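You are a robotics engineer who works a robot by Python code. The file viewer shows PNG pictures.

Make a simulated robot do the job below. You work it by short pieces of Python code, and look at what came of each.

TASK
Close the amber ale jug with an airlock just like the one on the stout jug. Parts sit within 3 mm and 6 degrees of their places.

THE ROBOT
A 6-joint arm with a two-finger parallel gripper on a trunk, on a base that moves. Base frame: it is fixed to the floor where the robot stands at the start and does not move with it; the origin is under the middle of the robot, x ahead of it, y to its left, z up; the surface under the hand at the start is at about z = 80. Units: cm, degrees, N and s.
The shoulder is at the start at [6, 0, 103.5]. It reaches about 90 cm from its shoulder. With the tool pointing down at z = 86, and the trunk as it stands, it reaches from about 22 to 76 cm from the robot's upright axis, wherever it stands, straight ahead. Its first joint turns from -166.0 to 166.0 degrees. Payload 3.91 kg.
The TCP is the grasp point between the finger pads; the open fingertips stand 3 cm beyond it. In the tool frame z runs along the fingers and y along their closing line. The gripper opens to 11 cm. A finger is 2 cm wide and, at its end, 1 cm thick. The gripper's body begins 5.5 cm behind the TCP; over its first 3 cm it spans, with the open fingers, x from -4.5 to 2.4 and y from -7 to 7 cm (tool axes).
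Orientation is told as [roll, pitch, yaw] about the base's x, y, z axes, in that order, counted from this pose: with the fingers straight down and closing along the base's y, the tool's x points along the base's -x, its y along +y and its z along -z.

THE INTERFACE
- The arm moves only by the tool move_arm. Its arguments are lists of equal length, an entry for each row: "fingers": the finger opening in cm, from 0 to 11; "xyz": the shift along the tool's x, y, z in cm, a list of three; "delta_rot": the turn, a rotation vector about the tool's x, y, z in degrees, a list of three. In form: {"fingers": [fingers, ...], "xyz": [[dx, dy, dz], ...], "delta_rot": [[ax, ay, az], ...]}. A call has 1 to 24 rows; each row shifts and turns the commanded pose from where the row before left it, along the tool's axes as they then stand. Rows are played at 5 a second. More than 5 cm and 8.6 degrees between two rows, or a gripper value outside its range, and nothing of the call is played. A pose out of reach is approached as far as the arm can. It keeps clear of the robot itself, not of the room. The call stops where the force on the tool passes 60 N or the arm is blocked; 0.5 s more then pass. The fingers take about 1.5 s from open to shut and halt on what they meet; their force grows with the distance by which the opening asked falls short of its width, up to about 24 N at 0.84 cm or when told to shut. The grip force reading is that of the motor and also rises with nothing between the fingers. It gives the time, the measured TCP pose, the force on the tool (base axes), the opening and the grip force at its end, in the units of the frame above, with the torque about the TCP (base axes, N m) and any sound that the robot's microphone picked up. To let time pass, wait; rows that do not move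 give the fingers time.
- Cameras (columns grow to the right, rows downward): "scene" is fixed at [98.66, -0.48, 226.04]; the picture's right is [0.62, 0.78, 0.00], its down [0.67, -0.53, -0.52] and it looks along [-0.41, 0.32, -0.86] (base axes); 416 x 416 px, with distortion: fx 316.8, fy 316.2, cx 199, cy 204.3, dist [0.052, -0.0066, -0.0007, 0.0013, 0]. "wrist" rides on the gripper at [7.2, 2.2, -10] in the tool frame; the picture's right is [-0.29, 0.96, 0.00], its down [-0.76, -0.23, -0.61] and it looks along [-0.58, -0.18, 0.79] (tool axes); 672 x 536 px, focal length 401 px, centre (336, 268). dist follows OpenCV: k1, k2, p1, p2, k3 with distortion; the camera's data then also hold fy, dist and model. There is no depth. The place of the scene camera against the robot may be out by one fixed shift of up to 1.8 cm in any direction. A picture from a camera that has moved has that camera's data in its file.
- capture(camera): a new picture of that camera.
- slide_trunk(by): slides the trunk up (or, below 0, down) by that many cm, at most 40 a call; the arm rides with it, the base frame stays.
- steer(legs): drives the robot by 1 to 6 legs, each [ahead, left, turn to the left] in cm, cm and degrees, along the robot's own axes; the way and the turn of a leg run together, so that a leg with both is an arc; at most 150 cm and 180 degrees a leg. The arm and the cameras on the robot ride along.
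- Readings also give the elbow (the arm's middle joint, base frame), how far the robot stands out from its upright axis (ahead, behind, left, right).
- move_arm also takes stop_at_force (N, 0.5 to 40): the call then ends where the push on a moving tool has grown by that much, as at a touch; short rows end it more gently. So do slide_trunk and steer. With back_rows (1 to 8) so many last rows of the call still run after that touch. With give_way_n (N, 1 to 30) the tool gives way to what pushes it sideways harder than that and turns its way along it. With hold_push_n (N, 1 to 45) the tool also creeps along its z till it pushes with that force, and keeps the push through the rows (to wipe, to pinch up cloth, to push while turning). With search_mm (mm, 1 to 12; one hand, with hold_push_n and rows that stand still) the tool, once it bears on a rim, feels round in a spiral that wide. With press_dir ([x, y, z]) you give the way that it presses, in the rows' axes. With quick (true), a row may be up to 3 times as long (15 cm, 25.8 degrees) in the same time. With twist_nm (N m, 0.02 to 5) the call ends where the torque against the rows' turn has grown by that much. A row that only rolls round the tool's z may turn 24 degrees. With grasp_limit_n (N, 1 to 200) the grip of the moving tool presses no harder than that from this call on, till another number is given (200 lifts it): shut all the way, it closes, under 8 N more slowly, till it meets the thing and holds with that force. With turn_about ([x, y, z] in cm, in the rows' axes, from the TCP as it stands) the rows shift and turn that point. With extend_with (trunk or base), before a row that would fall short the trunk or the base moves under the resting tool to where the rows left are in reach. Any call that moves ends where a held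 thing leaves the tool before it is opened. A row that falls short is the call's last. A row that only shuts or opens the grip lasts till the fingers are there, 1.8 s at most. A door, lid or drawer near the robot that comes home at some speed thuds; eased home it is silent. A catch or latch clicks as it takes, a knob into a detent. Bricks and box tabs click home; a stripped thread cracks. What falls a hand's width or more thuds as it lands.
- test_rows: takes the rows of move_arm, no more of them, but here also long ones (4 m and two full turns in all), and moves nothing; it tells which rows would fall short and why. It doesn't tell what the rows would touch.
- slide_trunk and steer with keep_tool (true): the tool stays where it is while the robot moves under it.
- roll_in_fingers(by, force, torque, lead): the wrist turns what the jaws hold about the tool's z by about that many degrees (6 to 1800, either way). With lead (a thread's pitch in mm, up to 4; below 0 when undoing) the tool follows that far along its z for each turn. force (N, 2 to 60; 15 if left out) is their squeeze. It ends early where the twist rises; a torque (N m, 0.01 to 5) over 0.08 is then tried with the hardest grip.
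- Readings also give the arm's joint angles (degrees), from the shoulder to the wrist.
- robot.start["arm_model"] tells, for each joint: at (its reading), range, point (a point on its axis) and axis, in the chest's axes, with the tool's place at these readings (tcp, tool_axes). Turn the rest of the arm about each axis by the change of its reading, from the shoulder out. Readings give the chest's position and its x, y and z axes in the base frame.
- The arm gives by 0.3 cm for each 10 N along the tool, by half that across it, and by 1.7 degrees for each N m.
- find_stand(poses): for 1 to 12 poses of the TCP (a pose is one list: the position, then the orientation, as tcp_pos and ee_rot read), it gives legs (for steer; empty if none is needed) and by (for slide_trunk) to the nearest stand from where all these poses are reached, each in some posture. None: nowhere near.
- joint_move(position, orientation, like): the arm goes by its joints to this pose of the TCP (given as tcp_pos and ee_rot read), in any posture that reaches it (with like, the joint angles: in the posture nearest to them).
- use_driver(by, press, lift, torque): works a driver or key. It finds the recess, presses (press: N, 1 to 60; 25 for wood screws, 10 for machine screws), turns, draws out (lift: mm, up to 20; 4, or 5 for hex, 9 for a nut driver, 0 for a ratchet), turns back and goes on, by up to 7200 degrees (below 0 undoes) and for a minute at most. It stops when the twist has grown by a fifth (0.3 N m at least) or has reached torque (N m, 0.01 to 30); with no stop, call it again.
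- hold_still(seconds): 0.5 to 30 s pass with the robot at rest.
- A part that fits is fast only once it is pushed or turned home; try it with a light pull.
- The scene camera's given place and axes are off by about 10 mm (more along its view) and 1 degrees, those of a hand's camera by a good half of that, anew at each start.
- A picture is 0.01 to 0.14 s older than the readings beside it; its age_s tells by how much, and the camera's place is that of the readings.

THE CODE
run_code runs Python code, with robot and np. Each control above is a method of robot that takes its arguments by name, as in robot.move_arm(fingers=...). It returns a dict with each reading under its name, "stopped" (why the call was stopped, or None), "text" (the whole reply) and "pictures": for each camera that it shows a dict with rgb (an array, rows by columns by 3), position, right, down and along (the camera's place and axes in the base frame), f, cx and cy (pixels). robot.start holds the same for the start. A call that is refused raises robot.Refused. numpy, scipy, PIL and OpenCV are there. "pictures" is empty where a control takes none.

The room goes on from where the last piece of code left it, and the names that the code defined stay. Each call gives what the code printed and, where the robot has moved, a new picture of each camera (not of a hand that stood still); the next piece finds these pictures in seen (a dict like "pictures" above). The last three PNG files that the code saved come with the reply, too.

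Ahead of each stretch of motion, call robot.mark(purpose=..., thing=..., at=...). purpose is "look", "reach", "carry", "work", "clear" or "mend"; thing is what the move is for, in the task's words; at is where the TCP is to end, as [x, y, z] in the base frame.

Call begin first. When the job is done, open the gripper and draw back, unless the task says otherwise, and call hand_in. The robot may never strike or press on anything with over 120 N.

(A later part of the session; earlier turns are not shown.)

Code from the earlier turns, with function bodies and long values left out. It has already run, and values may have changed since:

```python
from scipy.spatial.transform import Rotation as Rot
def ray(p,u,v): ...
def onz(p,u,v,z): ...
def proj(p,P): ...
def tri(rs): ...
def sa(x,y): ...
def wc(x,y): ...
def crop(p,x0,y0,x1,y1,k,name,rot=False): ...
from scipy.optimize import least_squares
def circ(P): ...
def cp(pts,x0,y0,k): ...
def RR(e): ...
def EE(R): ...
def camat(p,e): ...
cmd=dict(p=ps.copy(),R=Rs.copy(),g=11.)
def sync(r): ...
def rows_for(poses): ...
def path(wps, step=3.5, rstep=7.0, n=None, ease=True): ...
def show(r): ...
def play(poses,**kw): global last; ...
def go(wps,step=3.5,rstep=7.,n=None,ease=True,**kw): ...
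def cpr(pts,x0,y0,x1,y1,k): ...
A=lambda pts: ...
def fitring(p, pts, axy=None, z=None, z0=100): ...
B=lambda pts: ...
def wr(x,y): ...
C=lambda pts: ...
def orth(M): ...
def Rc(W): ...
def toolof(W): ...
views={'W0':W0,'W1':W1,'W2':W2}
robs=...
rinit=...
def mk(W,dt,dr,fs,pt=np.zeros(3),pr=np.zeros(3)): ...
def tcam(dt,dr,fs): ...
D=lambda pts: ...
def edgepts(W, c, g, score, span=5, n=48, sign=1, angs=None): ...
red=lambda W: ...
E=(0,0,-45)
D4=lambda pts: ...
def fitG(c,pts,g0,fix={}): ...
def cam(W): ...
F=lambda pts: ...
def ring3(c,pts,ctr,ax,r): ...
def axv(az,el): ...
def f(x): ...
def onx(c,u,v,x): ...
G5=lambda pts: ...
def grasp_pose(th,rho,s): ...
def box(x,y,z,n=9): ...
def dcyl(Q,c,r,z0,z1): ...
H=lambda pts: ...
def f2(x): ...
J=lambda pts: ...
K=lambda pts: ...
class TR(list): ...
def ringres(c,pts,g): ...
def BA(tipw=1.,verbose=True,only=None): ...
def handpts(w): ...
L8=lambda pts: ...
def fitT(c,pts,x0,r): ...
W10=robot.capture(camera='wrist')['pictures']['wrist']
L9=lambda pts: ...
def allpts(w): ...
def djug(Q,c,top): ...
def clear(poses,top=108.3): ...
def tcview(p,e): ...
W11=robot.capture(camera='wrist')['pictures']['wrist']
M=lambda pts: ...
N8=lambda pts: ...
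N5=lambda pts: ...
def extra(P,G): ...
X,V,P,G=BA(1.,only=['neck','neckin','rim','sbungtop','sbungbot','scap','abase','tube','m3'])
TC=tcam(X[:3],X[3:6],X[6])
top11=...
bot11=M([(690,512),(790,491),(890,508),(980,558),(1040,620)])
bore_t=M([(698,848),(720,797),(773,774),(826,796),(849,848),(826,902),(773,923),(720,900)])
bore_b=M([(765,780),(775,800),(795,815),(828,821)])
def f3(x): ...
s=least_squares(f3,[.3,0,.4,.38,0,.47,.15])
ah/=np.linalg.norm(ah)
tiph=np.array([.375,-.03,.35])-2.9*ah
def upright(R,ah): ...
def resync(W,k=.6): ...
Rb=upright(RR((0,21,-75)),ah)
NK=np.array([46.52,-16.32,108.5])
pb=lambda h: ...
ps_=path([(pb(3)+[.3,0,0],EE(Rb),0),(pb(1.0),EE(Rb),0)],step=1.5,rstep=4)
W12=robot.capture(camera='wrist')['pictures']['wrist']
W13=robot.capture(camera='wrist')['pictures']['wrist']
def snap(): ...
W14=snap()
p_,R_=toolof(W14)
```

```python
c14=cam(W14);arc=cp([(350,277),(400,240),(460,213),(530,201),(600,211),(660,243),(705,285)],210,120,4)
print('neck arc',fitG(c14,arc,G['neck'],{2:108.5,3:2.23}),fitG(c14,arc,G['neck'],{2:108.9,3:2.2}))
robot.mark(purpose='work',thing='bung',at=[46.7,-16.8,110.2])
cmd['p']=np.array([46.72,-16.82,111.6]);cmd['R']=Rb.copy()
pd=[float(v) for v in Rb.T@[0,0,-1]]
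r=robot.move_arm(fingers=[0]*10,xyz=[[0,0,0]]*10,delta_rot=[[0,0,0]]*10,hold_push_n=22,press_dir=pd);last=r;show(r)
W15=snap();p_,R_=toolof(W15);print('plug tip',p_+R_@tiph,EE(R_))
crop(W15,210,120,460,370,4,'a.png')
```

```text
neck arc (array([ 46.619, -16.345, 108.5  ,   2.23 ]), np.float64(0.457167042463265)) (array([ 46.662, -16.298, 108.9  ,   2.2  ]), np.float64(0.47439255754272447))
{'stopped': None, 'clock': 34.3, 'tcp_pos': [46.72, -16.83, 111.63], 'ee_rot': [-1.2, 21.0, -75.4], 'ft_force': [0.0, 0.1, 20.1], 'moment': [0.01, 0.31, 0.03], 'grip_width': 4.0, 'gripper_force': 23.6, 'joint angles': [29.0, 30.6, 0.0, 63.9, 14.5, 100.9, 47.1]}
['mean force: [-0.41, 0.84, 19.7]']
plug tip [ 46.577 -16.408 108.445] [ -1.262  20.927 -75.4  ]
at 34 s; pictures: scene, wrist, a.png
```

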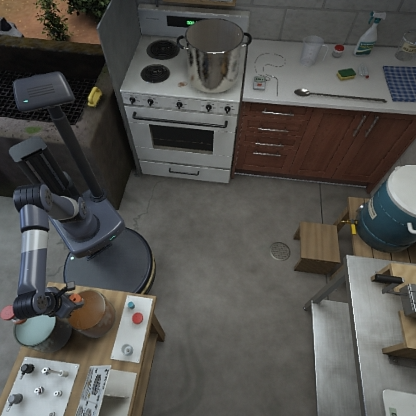

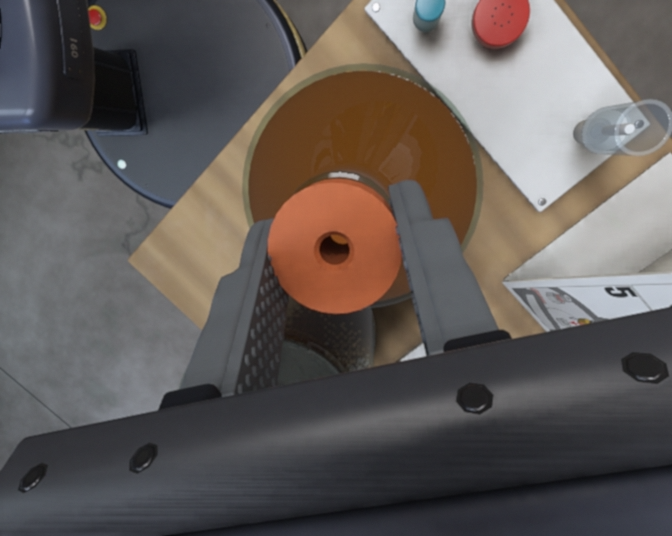

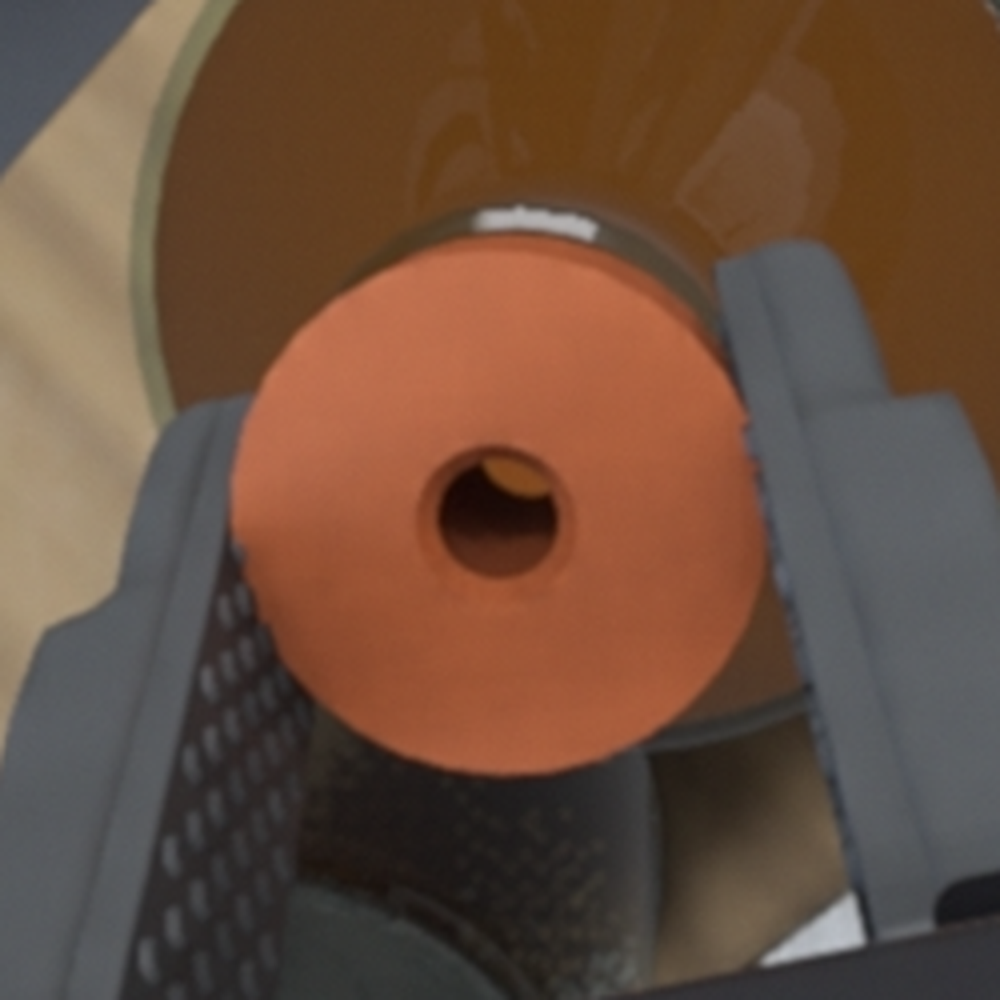

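```python
r=robot.move_arm(fingers=[0]*5,xyz=[[0,0,0]]*5,delta_rot=[[0,0,0]]*5,hold_push_n=25,press_dir=pd,search_mm=3);last=r;show(r)
W16=snap();p_,R_=toolof(W16);print('plug tip',p_+R_@tiph,EE(R_))
crop(W16,210,120,460,370,4,'a.png')
```

```text
{'stopped': None, 'clock': 50.8, 'tcp_pos': [46.75, -16.97, 111.82], 'ee_rot': [1.9, 21.2, -70.1], 'ft_force': [-3.6, 3.6, 8.8], 'moment': [0.12, 0.21, 0.03], 'grip_width': 4.0, 'gripper_force': 23.7, 'joint angles': [29.4, 30.2, 0.0, 64.3, 15.4, 100.2, 41.9]}
['mean force: [-1.11, 0.25, 8.74]', 'the tool went since the first touch: [0.06, -0.06, 0.12]']
plug tip [ 46.767 -16.438 108.564] [  1.814  21.099 -70.168]
at 51 s; pictures: scene, wrist, a.png
```

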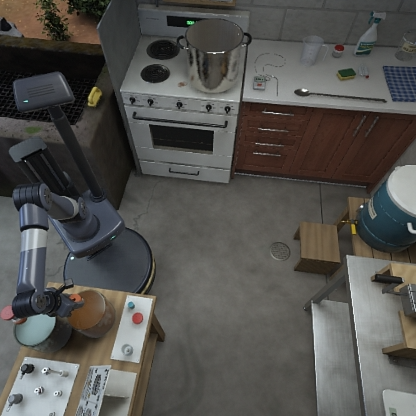

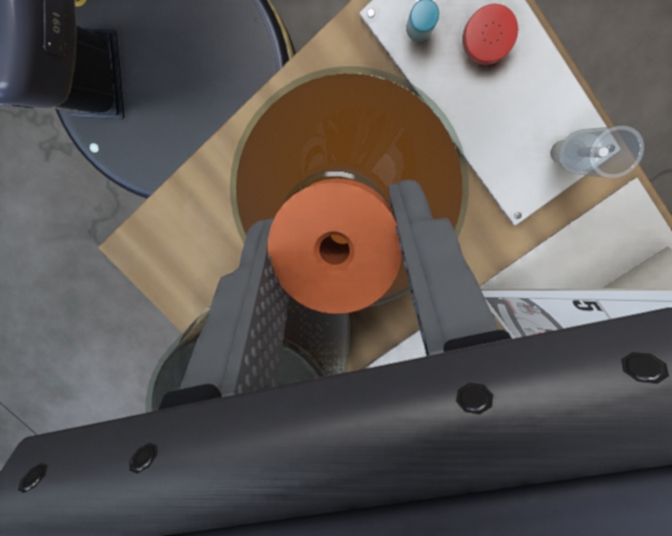

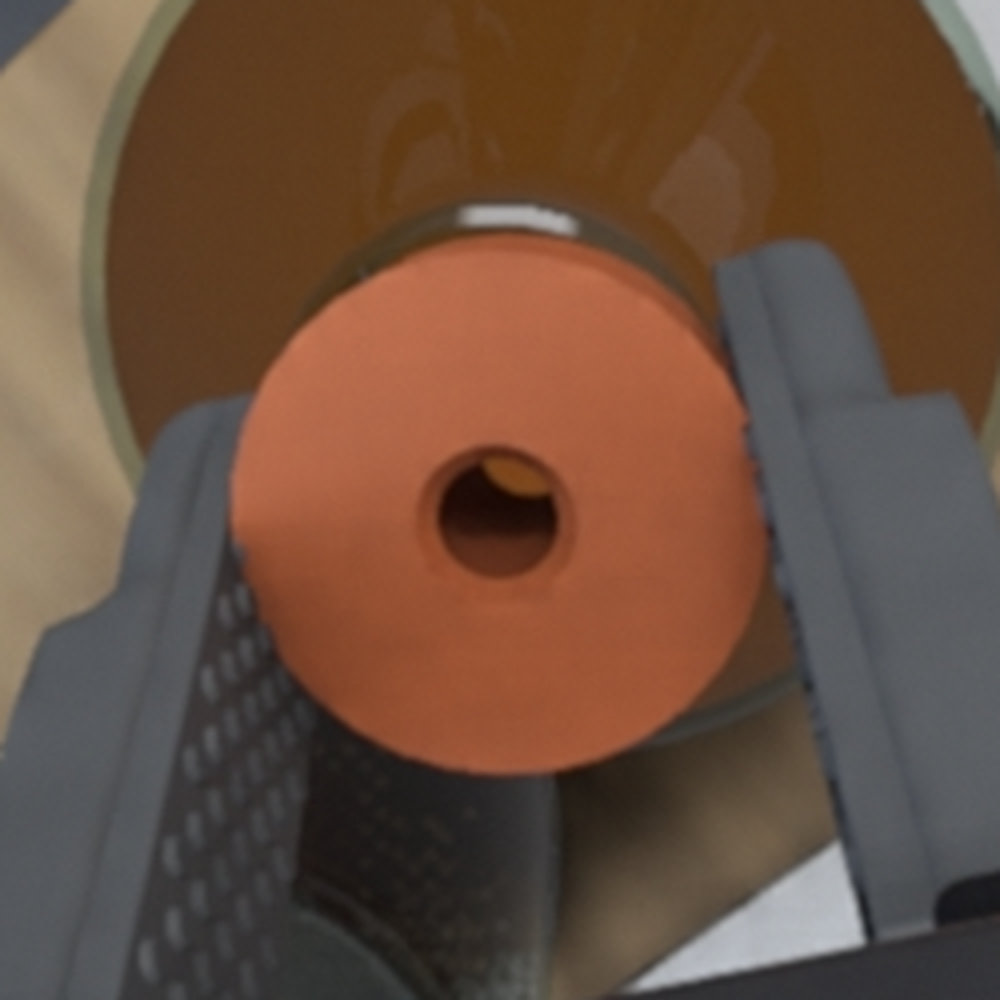

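```python
sync(last);cmd['p']=p_-np.array([0,0,.22]);cmd['R']=R_.copy()
ps_=path([(np.array([46.68,-16.8,111.66]),EE(Rb),0)],n=4,ease=False)
r=play(ps_+[(ps_[-1][0],ps_[-1][1],0.)]*3)
W17=snap();p_,R_=toolof(W17);print('plug tip',p_+R_@tiph,EE(R_))
c17=cam(W17)
crop(W17,210,120,460,370,4,'a.png')
```

```text
{'stopped': None, 'clock': 52.3, 'tcp_pos': [46.81, -16.9, 111.74], 'ee_rot': [-1.0, 20.7, -74.6], 'ft_force': [0.2, 0.5, -1.4], 'moment': [0.01, -0.04, 0.01], 'grip_width': 4.0, 'gripper_force': 23.7, 'joint angles': [28.9, 30.2, 0.0, 64.0, 14.2, 100.9, 46.3]}
['mean force: [0.18, 0.0, -0.07]']
plug tip [ 46.701 -16.459 108.609] [ -1.016  20.636 -74.502]
at 52 s; pictures: scene, wrist, a.png
```

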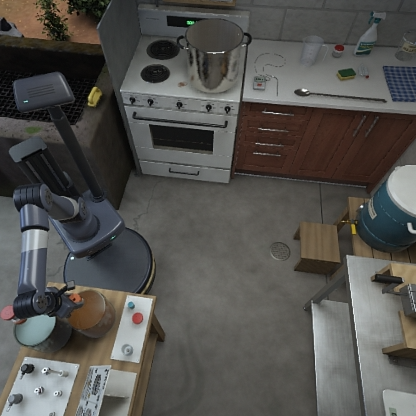

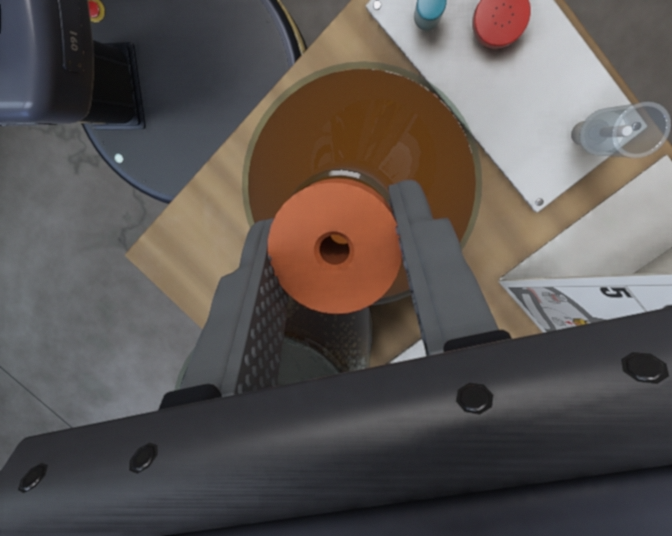

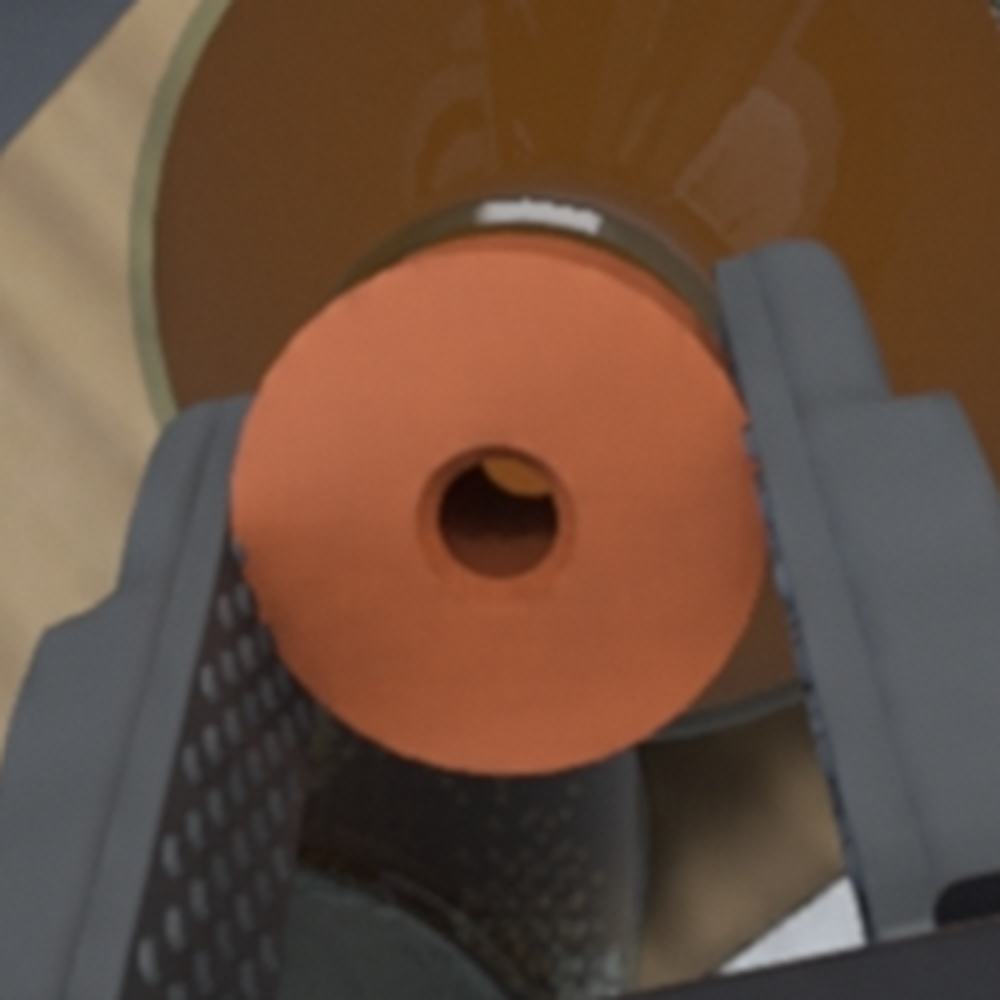

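```python
cmd['p']=np.array([46.82,-16.89,111.76]);cmd['R']=R_.copy()
q=np.array([46.74,-16.81,111.64])
r=play([(q,Rb,0.),(q,Rb,0.),(q,Rb,4.7),(q,Rb,4.7),(q,Rb,4.7)])
W18=snap();p_,R_=toolof(W18);print(p_,EE(R_))
crop(W18,210,120,460,370,4,'a.png')
```

```text
{'stopped': None, 'clock': 53.6, 'tcp_pos': [46.82, -16.77, 111.5], 'ee_rot': [-1.2, 21.4, -75.5], 'ft_force': [-0.5, -0.6, -0.1], 'moment': [0.02, 0.0, 0.02], 'grip_width': 4.71, 'gripper_force': 0.1, 'joint angles': [29.1, 30.5, 0.0, 64.1, 14.8, 101.1, 46.9]}
['mean force: [0.18, -0.07, 0.17]']
[ 46.785 -16.683 111.49 ] [ -1.222  21.414 -75.418]
at 54 s; pictures: scene, wrist, a.png
```

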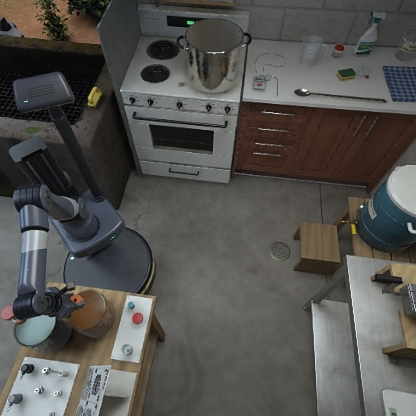

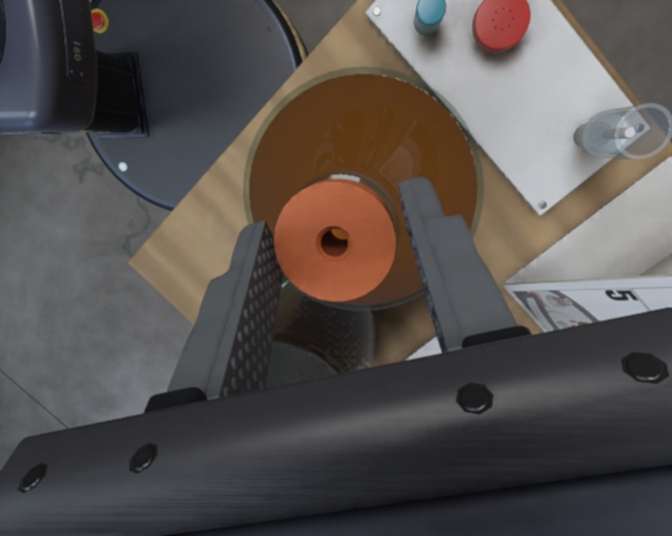

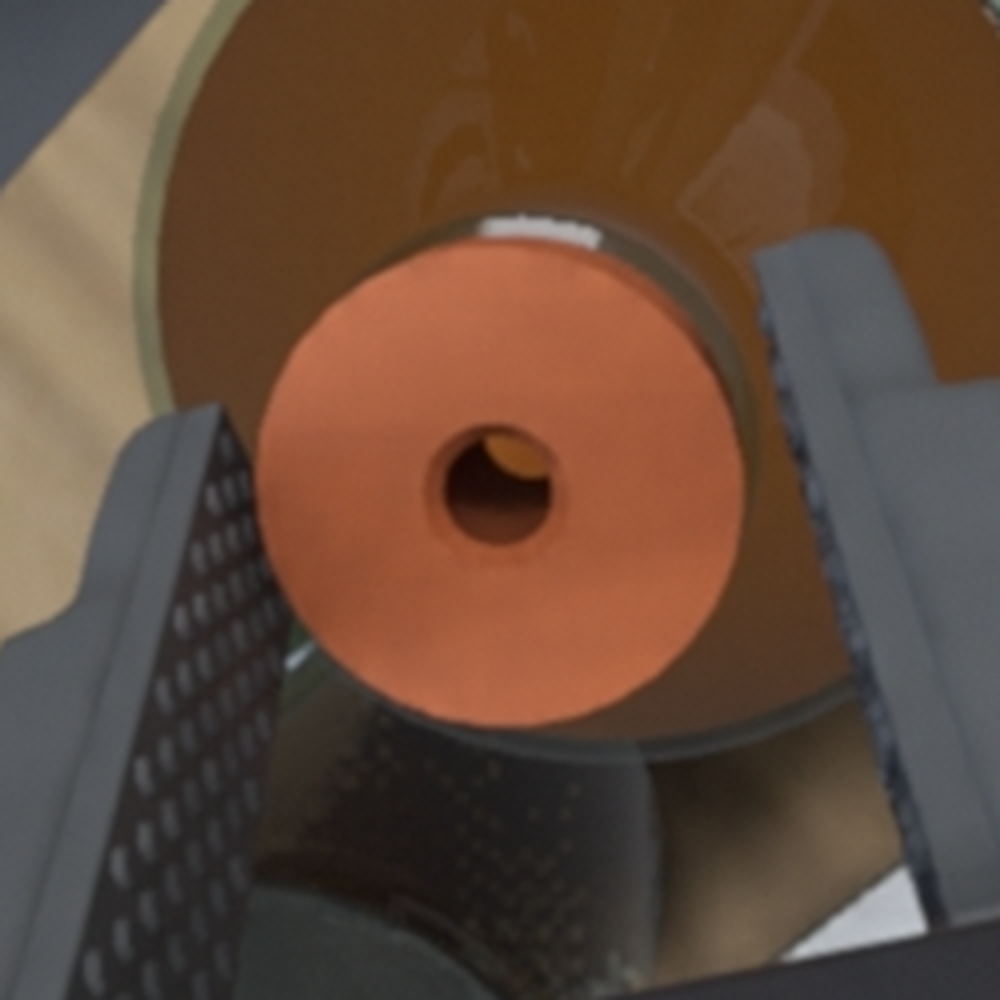

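```python
Q4=lambda pts:cp(pts,210,120,4)
top18=Q4([(255,480),(275,385),(330,305),(410,257),(500,243),(590,262),(670,320),(725,405),(744,495),(722,595),(660,672),(580,716),(500,727),(410,707),(330,652),(275,570)])
c18=cam(W18)
print(fitG(c18,top18,(46.6,-16.3,110,2.09),{3:2.09}))
print(fitG(c18,Q4([(350,280),(420,235),(480,214),(540,210),(620,228),(690,280),(740,370),(756,450)]),(46.6,-16.3,108.5,2.23),{3:2.22}))
print('hand-held top',fitT(TC,top11,[0.25,0,.6,.37,0],2.09))
print(G['sbungtop'],G['sbungbot'])
```

```text
(array([ 46.475, -16.285, 110.117,   2.09 ]), np.float64(0.3331231681993085))
(array([ 46.486, -16.234, 108.294,   2.22 ]), np.float64(0.5821063326893323))
hand-held top (array([ 0.403, -0.044,  0.322,  0.39 , -0.045]), np.float64(0.370247884462482))
[ 39.393 -33.943 109.95    2.08 ] [ 39.395 -33.94  108.541   2.077]
at 54 s; pictures: none, as the robot has not moved
```

```python
resync(W18,.5)
BC=np.array([46.5,-16.3]);E2=(0,0,-60)
robot.mark(purpose='work',thing='bung',at=[46.5,-16.3,112.5])
ps_=path([((46.6,-16.5,113.9),(0,10,-68),4.7),((*BC,114.2),E2,1.8)],step=1.2,rstep=5)
r=play(ps_)
W19=snap();resync(W19,.5)
r=go([((*BC,111.0),E2,1.8)],step=.25,ease=False,stop_at_force=30)
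W20=snap();print(toolof(W20)[0])
crop(W19,210,110,460,360,4,'a.png');crop(W20,210,110,460,360,4,'b.png')
```

```text
offset [ 0.045  0.127 -0.15 ] [0.187 0.122 0.022]
{'stopped': None, 'clock': 55.5, 'tcp_pos': [46.49, -16.4, 114.28], 'ee_rot': [0.3, 0.0, -60.3], 'ft_force': [0.3, 0.5, -0.7], 'moment': [-0.01, 0.0, 0.01], 'grip_width': 1.74, 'gripper_force': 0.0, 'joint angles': [22.2, 20.6, 0.0, 70.8, 0.4, 88.4, 38.2]}
offset [ 0.008 -0.162 -0.097] [ 0.198 -0.268 -0.335]
{'stopped': "stopped in row 12: the force on the tool changed by as much as was asked; the commanded pose now lies on the row's line, as far along as the tool got", 'clock': 58.5, 'tcp_pos': [46.54, -16.18, 112.94], 'ee_rot': [-0.1, -0.3, -60.0], 'ft_force': [1.7, 0.1, 1.1], 'moment': [-0.01, -0.01, 0.02], 'grip_width': 1.74, 'gripper_force': 0.8, 'joint angles': [21.9, 20.9, 0.0, 72.7, -0.1, 86.3, 38.1]}
['heard: snap', "stopped in row 12: the force on the tool changed by as much as was asked; the commanded pose now lies on the row's line, as far along as the tool got"]
[ 46.476 -16.296 112.769]
at 58 s; pictures: scene, wrist, a.png, b.png
```

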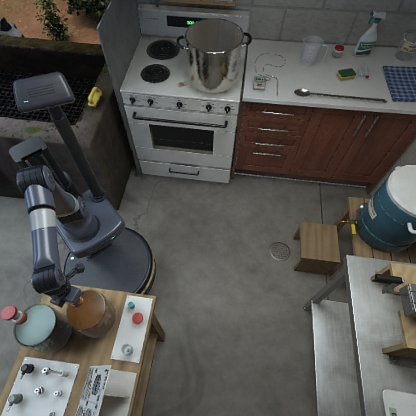

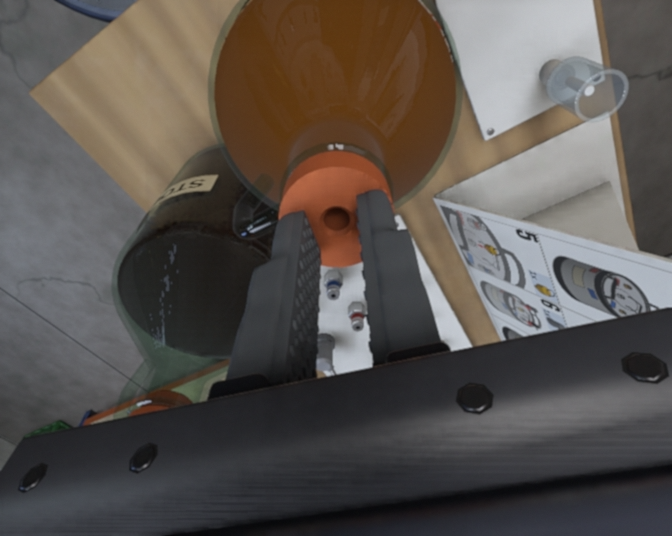

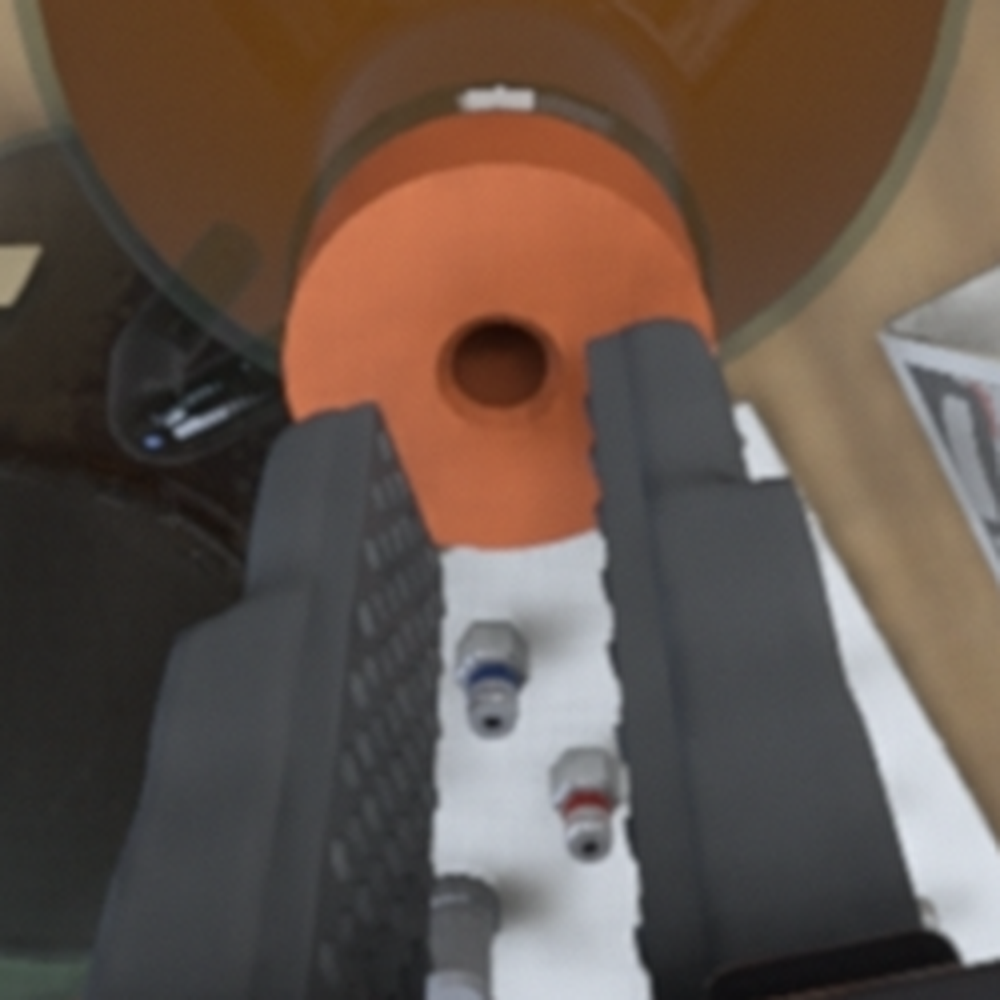

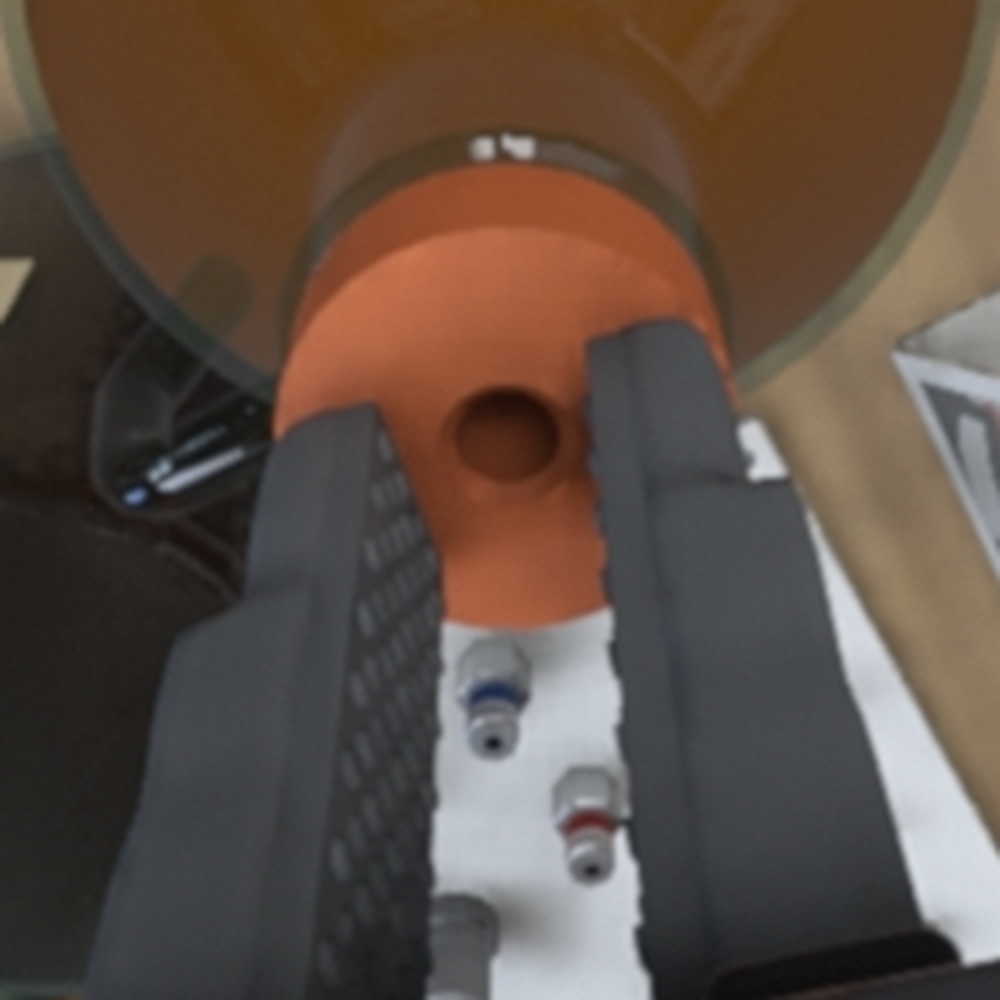

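```python
Q5=lambda pts:cp(pts,210,110,4)
top19=Q5([(284,360),(305,275),(360,210),(430,172),(500,162),(580,175),(650,222),(700,290),(560,541),(500,549),(450,544)])
top20=Q5([(275,420),(300,340),(360,277),(430,240),(510,226),(590,240),(660,282),(570,622),(510,629),(460,625)])
for W,t in((W19,top19),(W20,top20)): print(fitG(cam(W),t,(46.6,-16.3,110,2.09),{3:2.09}),fitG(TC,t,(0,0,3,2.09),{3:2.09}))
views['W19']=W19;views['W20']=W20
robs['abung']=[('W20',top20)];rinit['abung']=(46.5,-16.3,109.9,2.09)
robs['abung0']=[('W19',top19)];rinit['abung0']=(46.5,-16.3,110.1,2.09)
crop(W10,410,80,570,340,5,'a.png')
sync(last);cmd['p']=(cmd['p']+toolof(W20)[0])/2;cmd['R']=RR((0,-.1,-60));cmd['g']=1.8
BD=np.array([66.75,-12.44])
ps_=path([((47.5,-15.8,116),(0,0,-58),2.5),((56,-11,114.5),(0,0,-50),5),((64.5,-10.2,104),(0,0,-45),6),((*BD,94.5),E,6),((*BD,88.8),E,6)],step=3.2)
clear(ps_,110);print(len(ps_),robot.test_rows(**rows_for(ps_))['text'])
```

```text
(array([ 46.422, -16.456, 109.918,   2.09 ]), np.float64(0.24728791648714338)) (array([ 0.049, -0.093,  4.172,  2.09 ]), np.float64(0.2545543020586255))
(array([ 46.443, -16.343, 109.968,   2.09 ]), np.float64(0.3482158321599324)) (array([-0.024, -0.054,  2.823,  2.09 ]), np.float64(0.34558100466189884))
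min clear amber,stout,card,body,mat [2.6 9.7 2.2 1.  5.5] [ 0  0 14 14 15]
16 every row is in reach
at 58 s; pictures: scene, wrist, a.png
```

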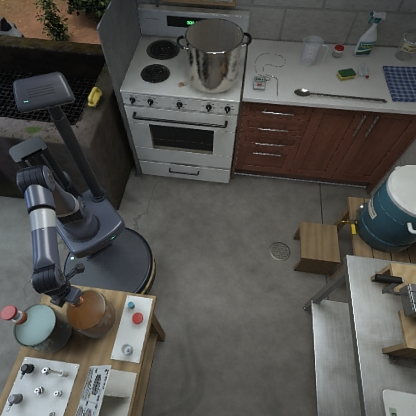

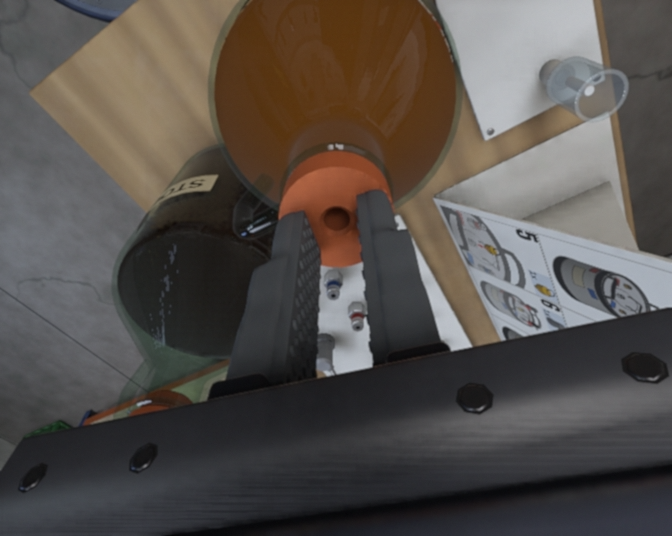

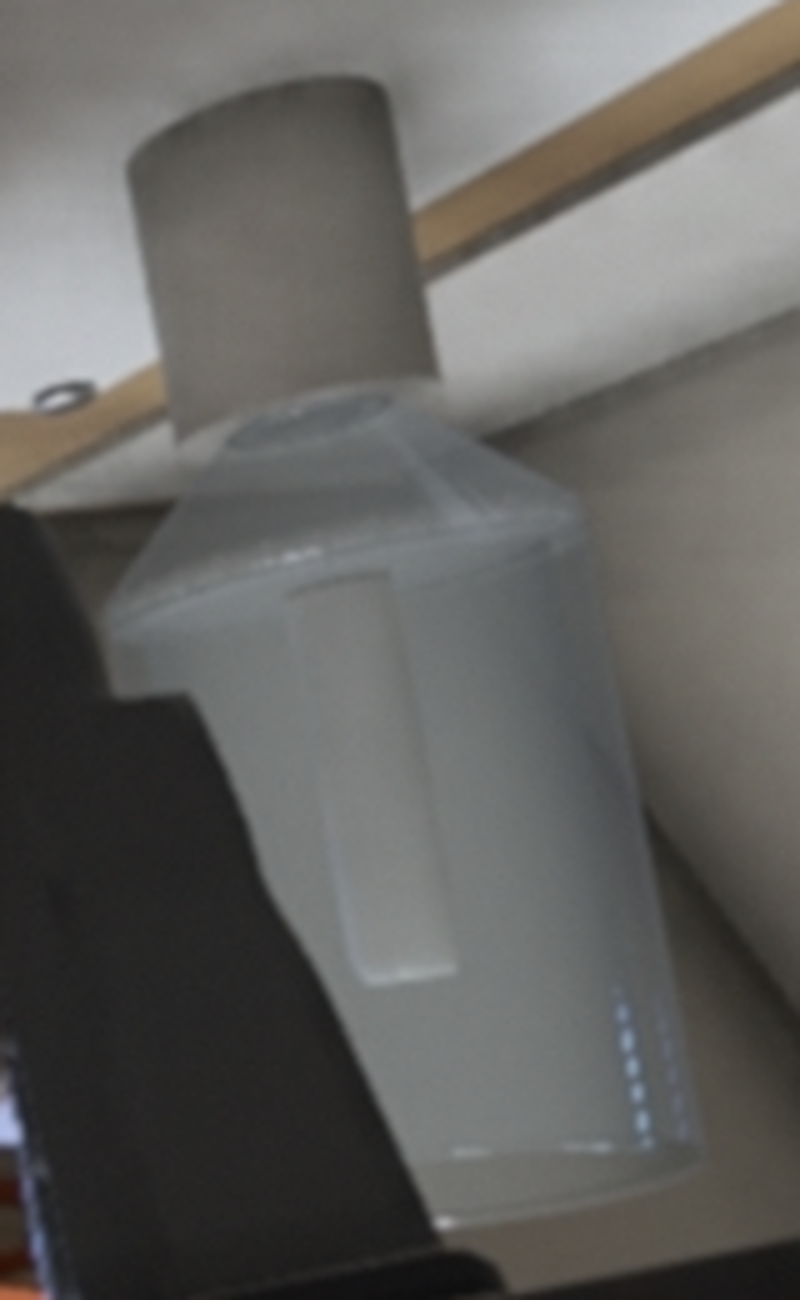

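```python
print('card corner',tri([ray(V['W1'],*wr(200,640)),ray(V['S'],*sa(778,765))]))
c10=cam(W10);T5=lambda pts:cp(pts,410,80,5)
def zat(c,q,axy):
    o,d=ray(c,*q);t=(axy-o[:2])@d[:2]/(d[:2]@d[:2]);return (o+t*d)
for n,q in dict(sockbase=(258,125),socktop=(307,415),cylbot=(342,562),tubebase=(340,590),tubetop=(408,975),rim=(490,1190)).items(): print(n,zat(c10,T5([q])[0],BD))
robot.mark(purpose='reach',thing='airlock body',at=[66.75,-12.44,89.5])
ps_=path([((47.5,-15.8,116),(0,0,-58),2.5),((56,-11,114.5),(0,0,-50),5),((64.5,-10.6,104),(0,0,-45),6),((*BD,95),E,6)],step=3.3)
r=play(ps_)
W21=snap();resync(W21,.6)
crop(W21,210,90,460,340,4,'a.png')
```

```text
card corner (array([ 71.754, -17.304, 106.868]), [np.float64(0.09525689227839508), np.float64(0.09525689227839969)])
sockbase [ 66.682 -12.436  80.868]
socktop [ 66.641 -12.433  83.419]
cylbot [ 66.701 -12.437  84.725]
tubebase [ 66.644 -12.434  84.957]
tubetop [ 66.613 -12.431  88.305]
rim [ 66.938 -12.448  90.203]
{'stopped': None, 'clock': 61.6, 'tcp_pos': [66.71, -12.29, 95.04], 'ee_rot': [-0.1, 0.4, -45.1], 'ft_force': [-0.4, -0.4, -0.1], 'moment': [0.01, 0.02, -0.01], 'grip_width': 5.96, 'gripper_force': 0.1, 'joint angles': [11.5, 58.6, 0.0, 42.4, 0.1, 79.2, 33.5]}
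offset [-0.112  0.26  -0.013] [ 0.089  0.38  -0.   ]
at 62 s; pictures: scene, wrist, a.png
```

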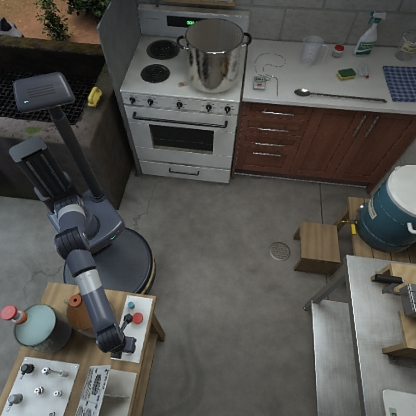

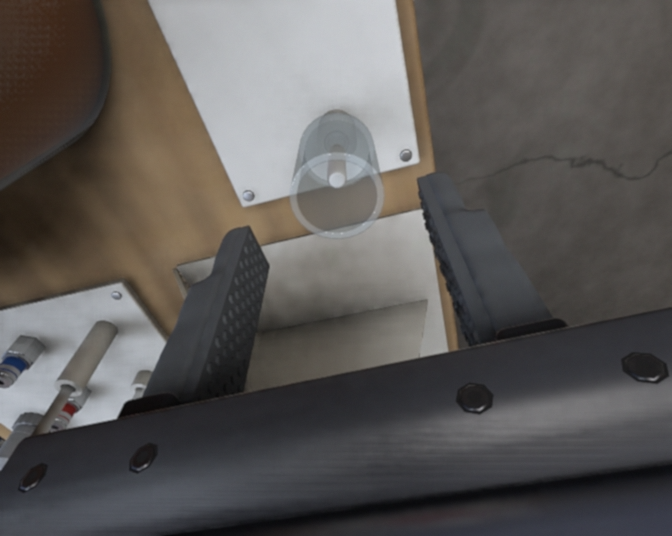

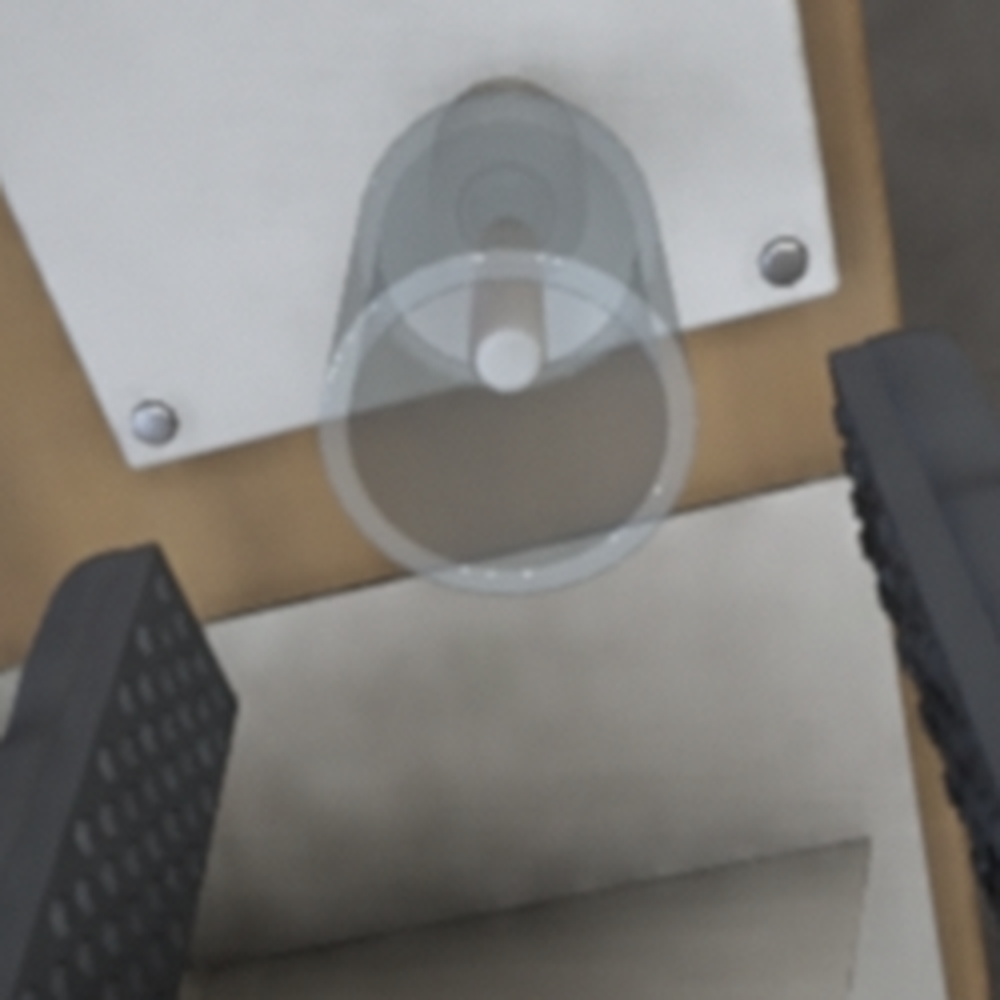

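```python
Q6=lambda pts:cp(pts,210,90,4)
rim21=Q6([(320,425),(340,345),(410,277),(505,250),(600,272),(668,330),(697,420),(675,505),(605,572),(510,597),(415,572),(345,510)])
c21=cam(W21);print(fitG(c21,rim21,(*BD,90.05,1.94),{2:90.05}),fitG(c21,rim21,(*BD,90.05,1.94),{3:1.945}),fitG(TC,rim21,(0,0,5,1.94),{3:1.945}))
print(onz(c21,*Q6([(507,360)])[0],88.25),proj(c21,[P['s3'],P['s4']]),Q6([(783,260),(153,422)]))
r=go([((66.73,-12.44,89.4),E,5.2)],step=1.5,stop_at_force=6)
if not r['stopped']: r=play([(cmd['p'],cmd['R'],0.)])
W22=snap();print(toolof(W22)[0],EE(toolof(W22)[1]))
crop(W22,210,120,460,370,4,'a.png')
```

```text
(array([ 66.699, -12.345,  90.05 ,   1.937]), np.float64(0.1842143313118451)) (array([ 66.714, -12.374,  89.986,   1.945]), np.float64(0.18421433110199534)) (array([-0.212, -0.062,  4.984,  1.945]), np.float64(0.21714420317335772))
[ 66.676 -12.332  88.25 ] [[406.095 156.681]
 [248.749 196.44 ]] [(405.375, 154.625), (247.875, 195.125)]
{'stopped': None, 'clock': 64.4, 'tcp_pos': [66.7, -12.34, 89.45], 'ee_rot': [0.0, -0.2, -44.9], 'ft_force': [-0.8, 0.9, -0.1], 'moment': [-0.03, 0.01, 0.02], 'grip_width': 5.19, 'gripper_force': 0.0, 'joint angles': [11.5, 61.9, 0.0, 46.1, -0.1, 71.7, 33.5]}
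{'stopped': None, 'clock': 65.5, 'tcp_pos': [66.73, -12.54, 89.58], 'ee_rot': [0.3, -0.1, -44.9], 'ft_force': [-0.4, -0.2, 0.1], 'moment': [0.02, -0.01, 0.0], 'grip_width': 3.84, 'gripper_force': 24.1, 'joint angles': [11.7, 61.9, 0.0, 46.0, 0.3, 71.8, 33.2]}
['mean force: [0.25, -0.08, 0.15]']
[ 66.784 -12.605  89.347] [  0.308  -0.146 -44.982]
at 66 s; pictures: scene, wrist, a.png
```

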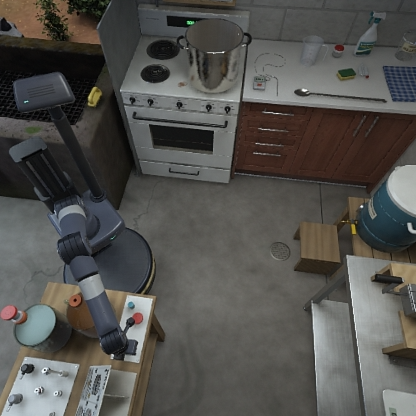

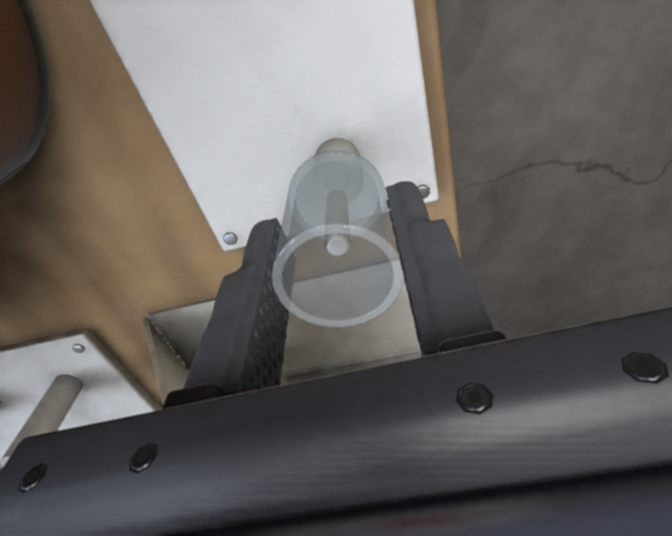

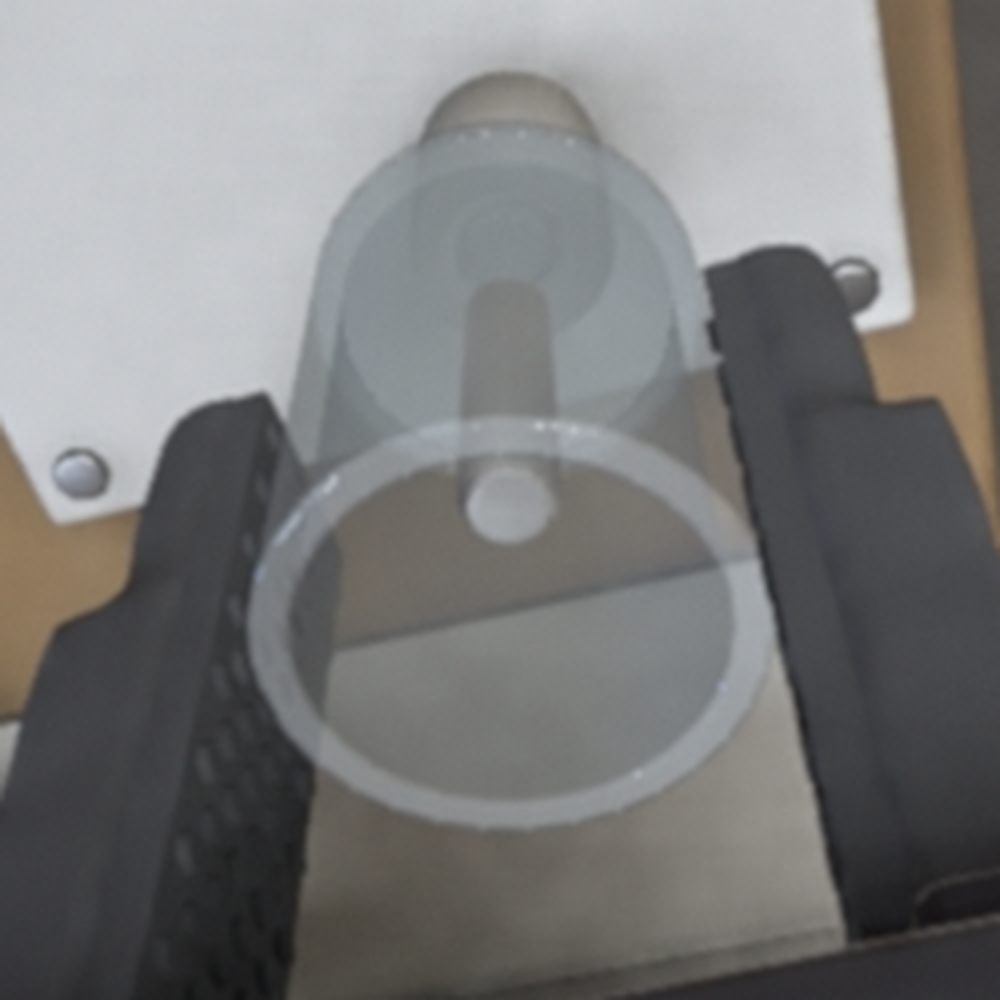

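```python
rim22=Q4([(248,620),(275,535),(340,465),(420,428),(510,416),(600,428),(690,470),(750,535),(777,620),(755,705),(690,777),(600,818),(510,830),(420,818),(335,777),(272,705)])
print('rim in tool',fitG(TC,rim22,(0,0,-.6,1.94),{3:1.945}),fitG(TC,rim22,(0,0,-.6,1.94),{1:0}))
def onzT(u,v,z):
    o,d=ray(TC,u,v);return o+d*(z-o[2])/d[2]
print('tube top',onzT(*Q4([(509,505)])[0],1.2),'sock',onzT(*Q4([(507,243)])[0],6.0))
BC=np.array([46.45,-16.33])
robot.mark(purpose='carry',thing='airlock body',at=[46.45,-16.33,116])
p0=cmd['p'].copy();R0_=cmd['R'].copy()
head=[(p0+[0,0,h],R0_,0.) for h in(.5,1.4,2.6,4.2)]
cmd['p']=head[-1][0]
tail=path([((65.3,-11.4,103),E,0),((59,-12,117),E,0),((50,-15.2,123),E,0),((*BC,122),E,0)],step=2.7,ease=False)
cmd['p']=p0;ps_=head+tail;clear(ps_,110)
print(len(ps_),min(djug(np.array([p-[0,0,8.7]]),BC,110) for p,_,_ in ps_))
t=robot.test_rows(**rows_for(ps_))['text'];print(t)
if 'every row' in t:
    r=play(ps_);W23=snap();resync(W23,.5);crop(W23,210,70,460,350,4,'a.png')
```

```text
rim in tool (array([-0.047, -0.031, -0.644,  1.945]), np.float64(0.2841343423425081)) (array([ 0.062,  0.   , -0.786,  1.915]), np.float64(0.2841343426637623))
tube top [-0.038 -0.041  1.2  ] sock [0.114 0.025 6.   ]
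min clear amber,stout,card,body,mat [ 5.4 13.6  2.2 -0.   6.6] [ 2 18  3  0  0]
19 4.022437072223786
every row is in reach
{'stopped': None, 'clock': 69.8, 'tcp_pos': [46.26, -16.24, 121.91], 'ee_rot': [0.5, -0.1, -45.1], 'ft_force': [0.6, -1.0, 0.1], 'moment': [0.01, 0.03, -0.03], 'grip_width': 3.84, 'gripper_force': 23.4, 'joint angles': [22.2, 20.1, 0.0, 58.4, 0.3, 101.2, 22.9]}
offset [-0.307  0.03  -0.217] [ 0.089 -0.375  0.012]
at 70 s; pictures: scene, wrist, a.png
```

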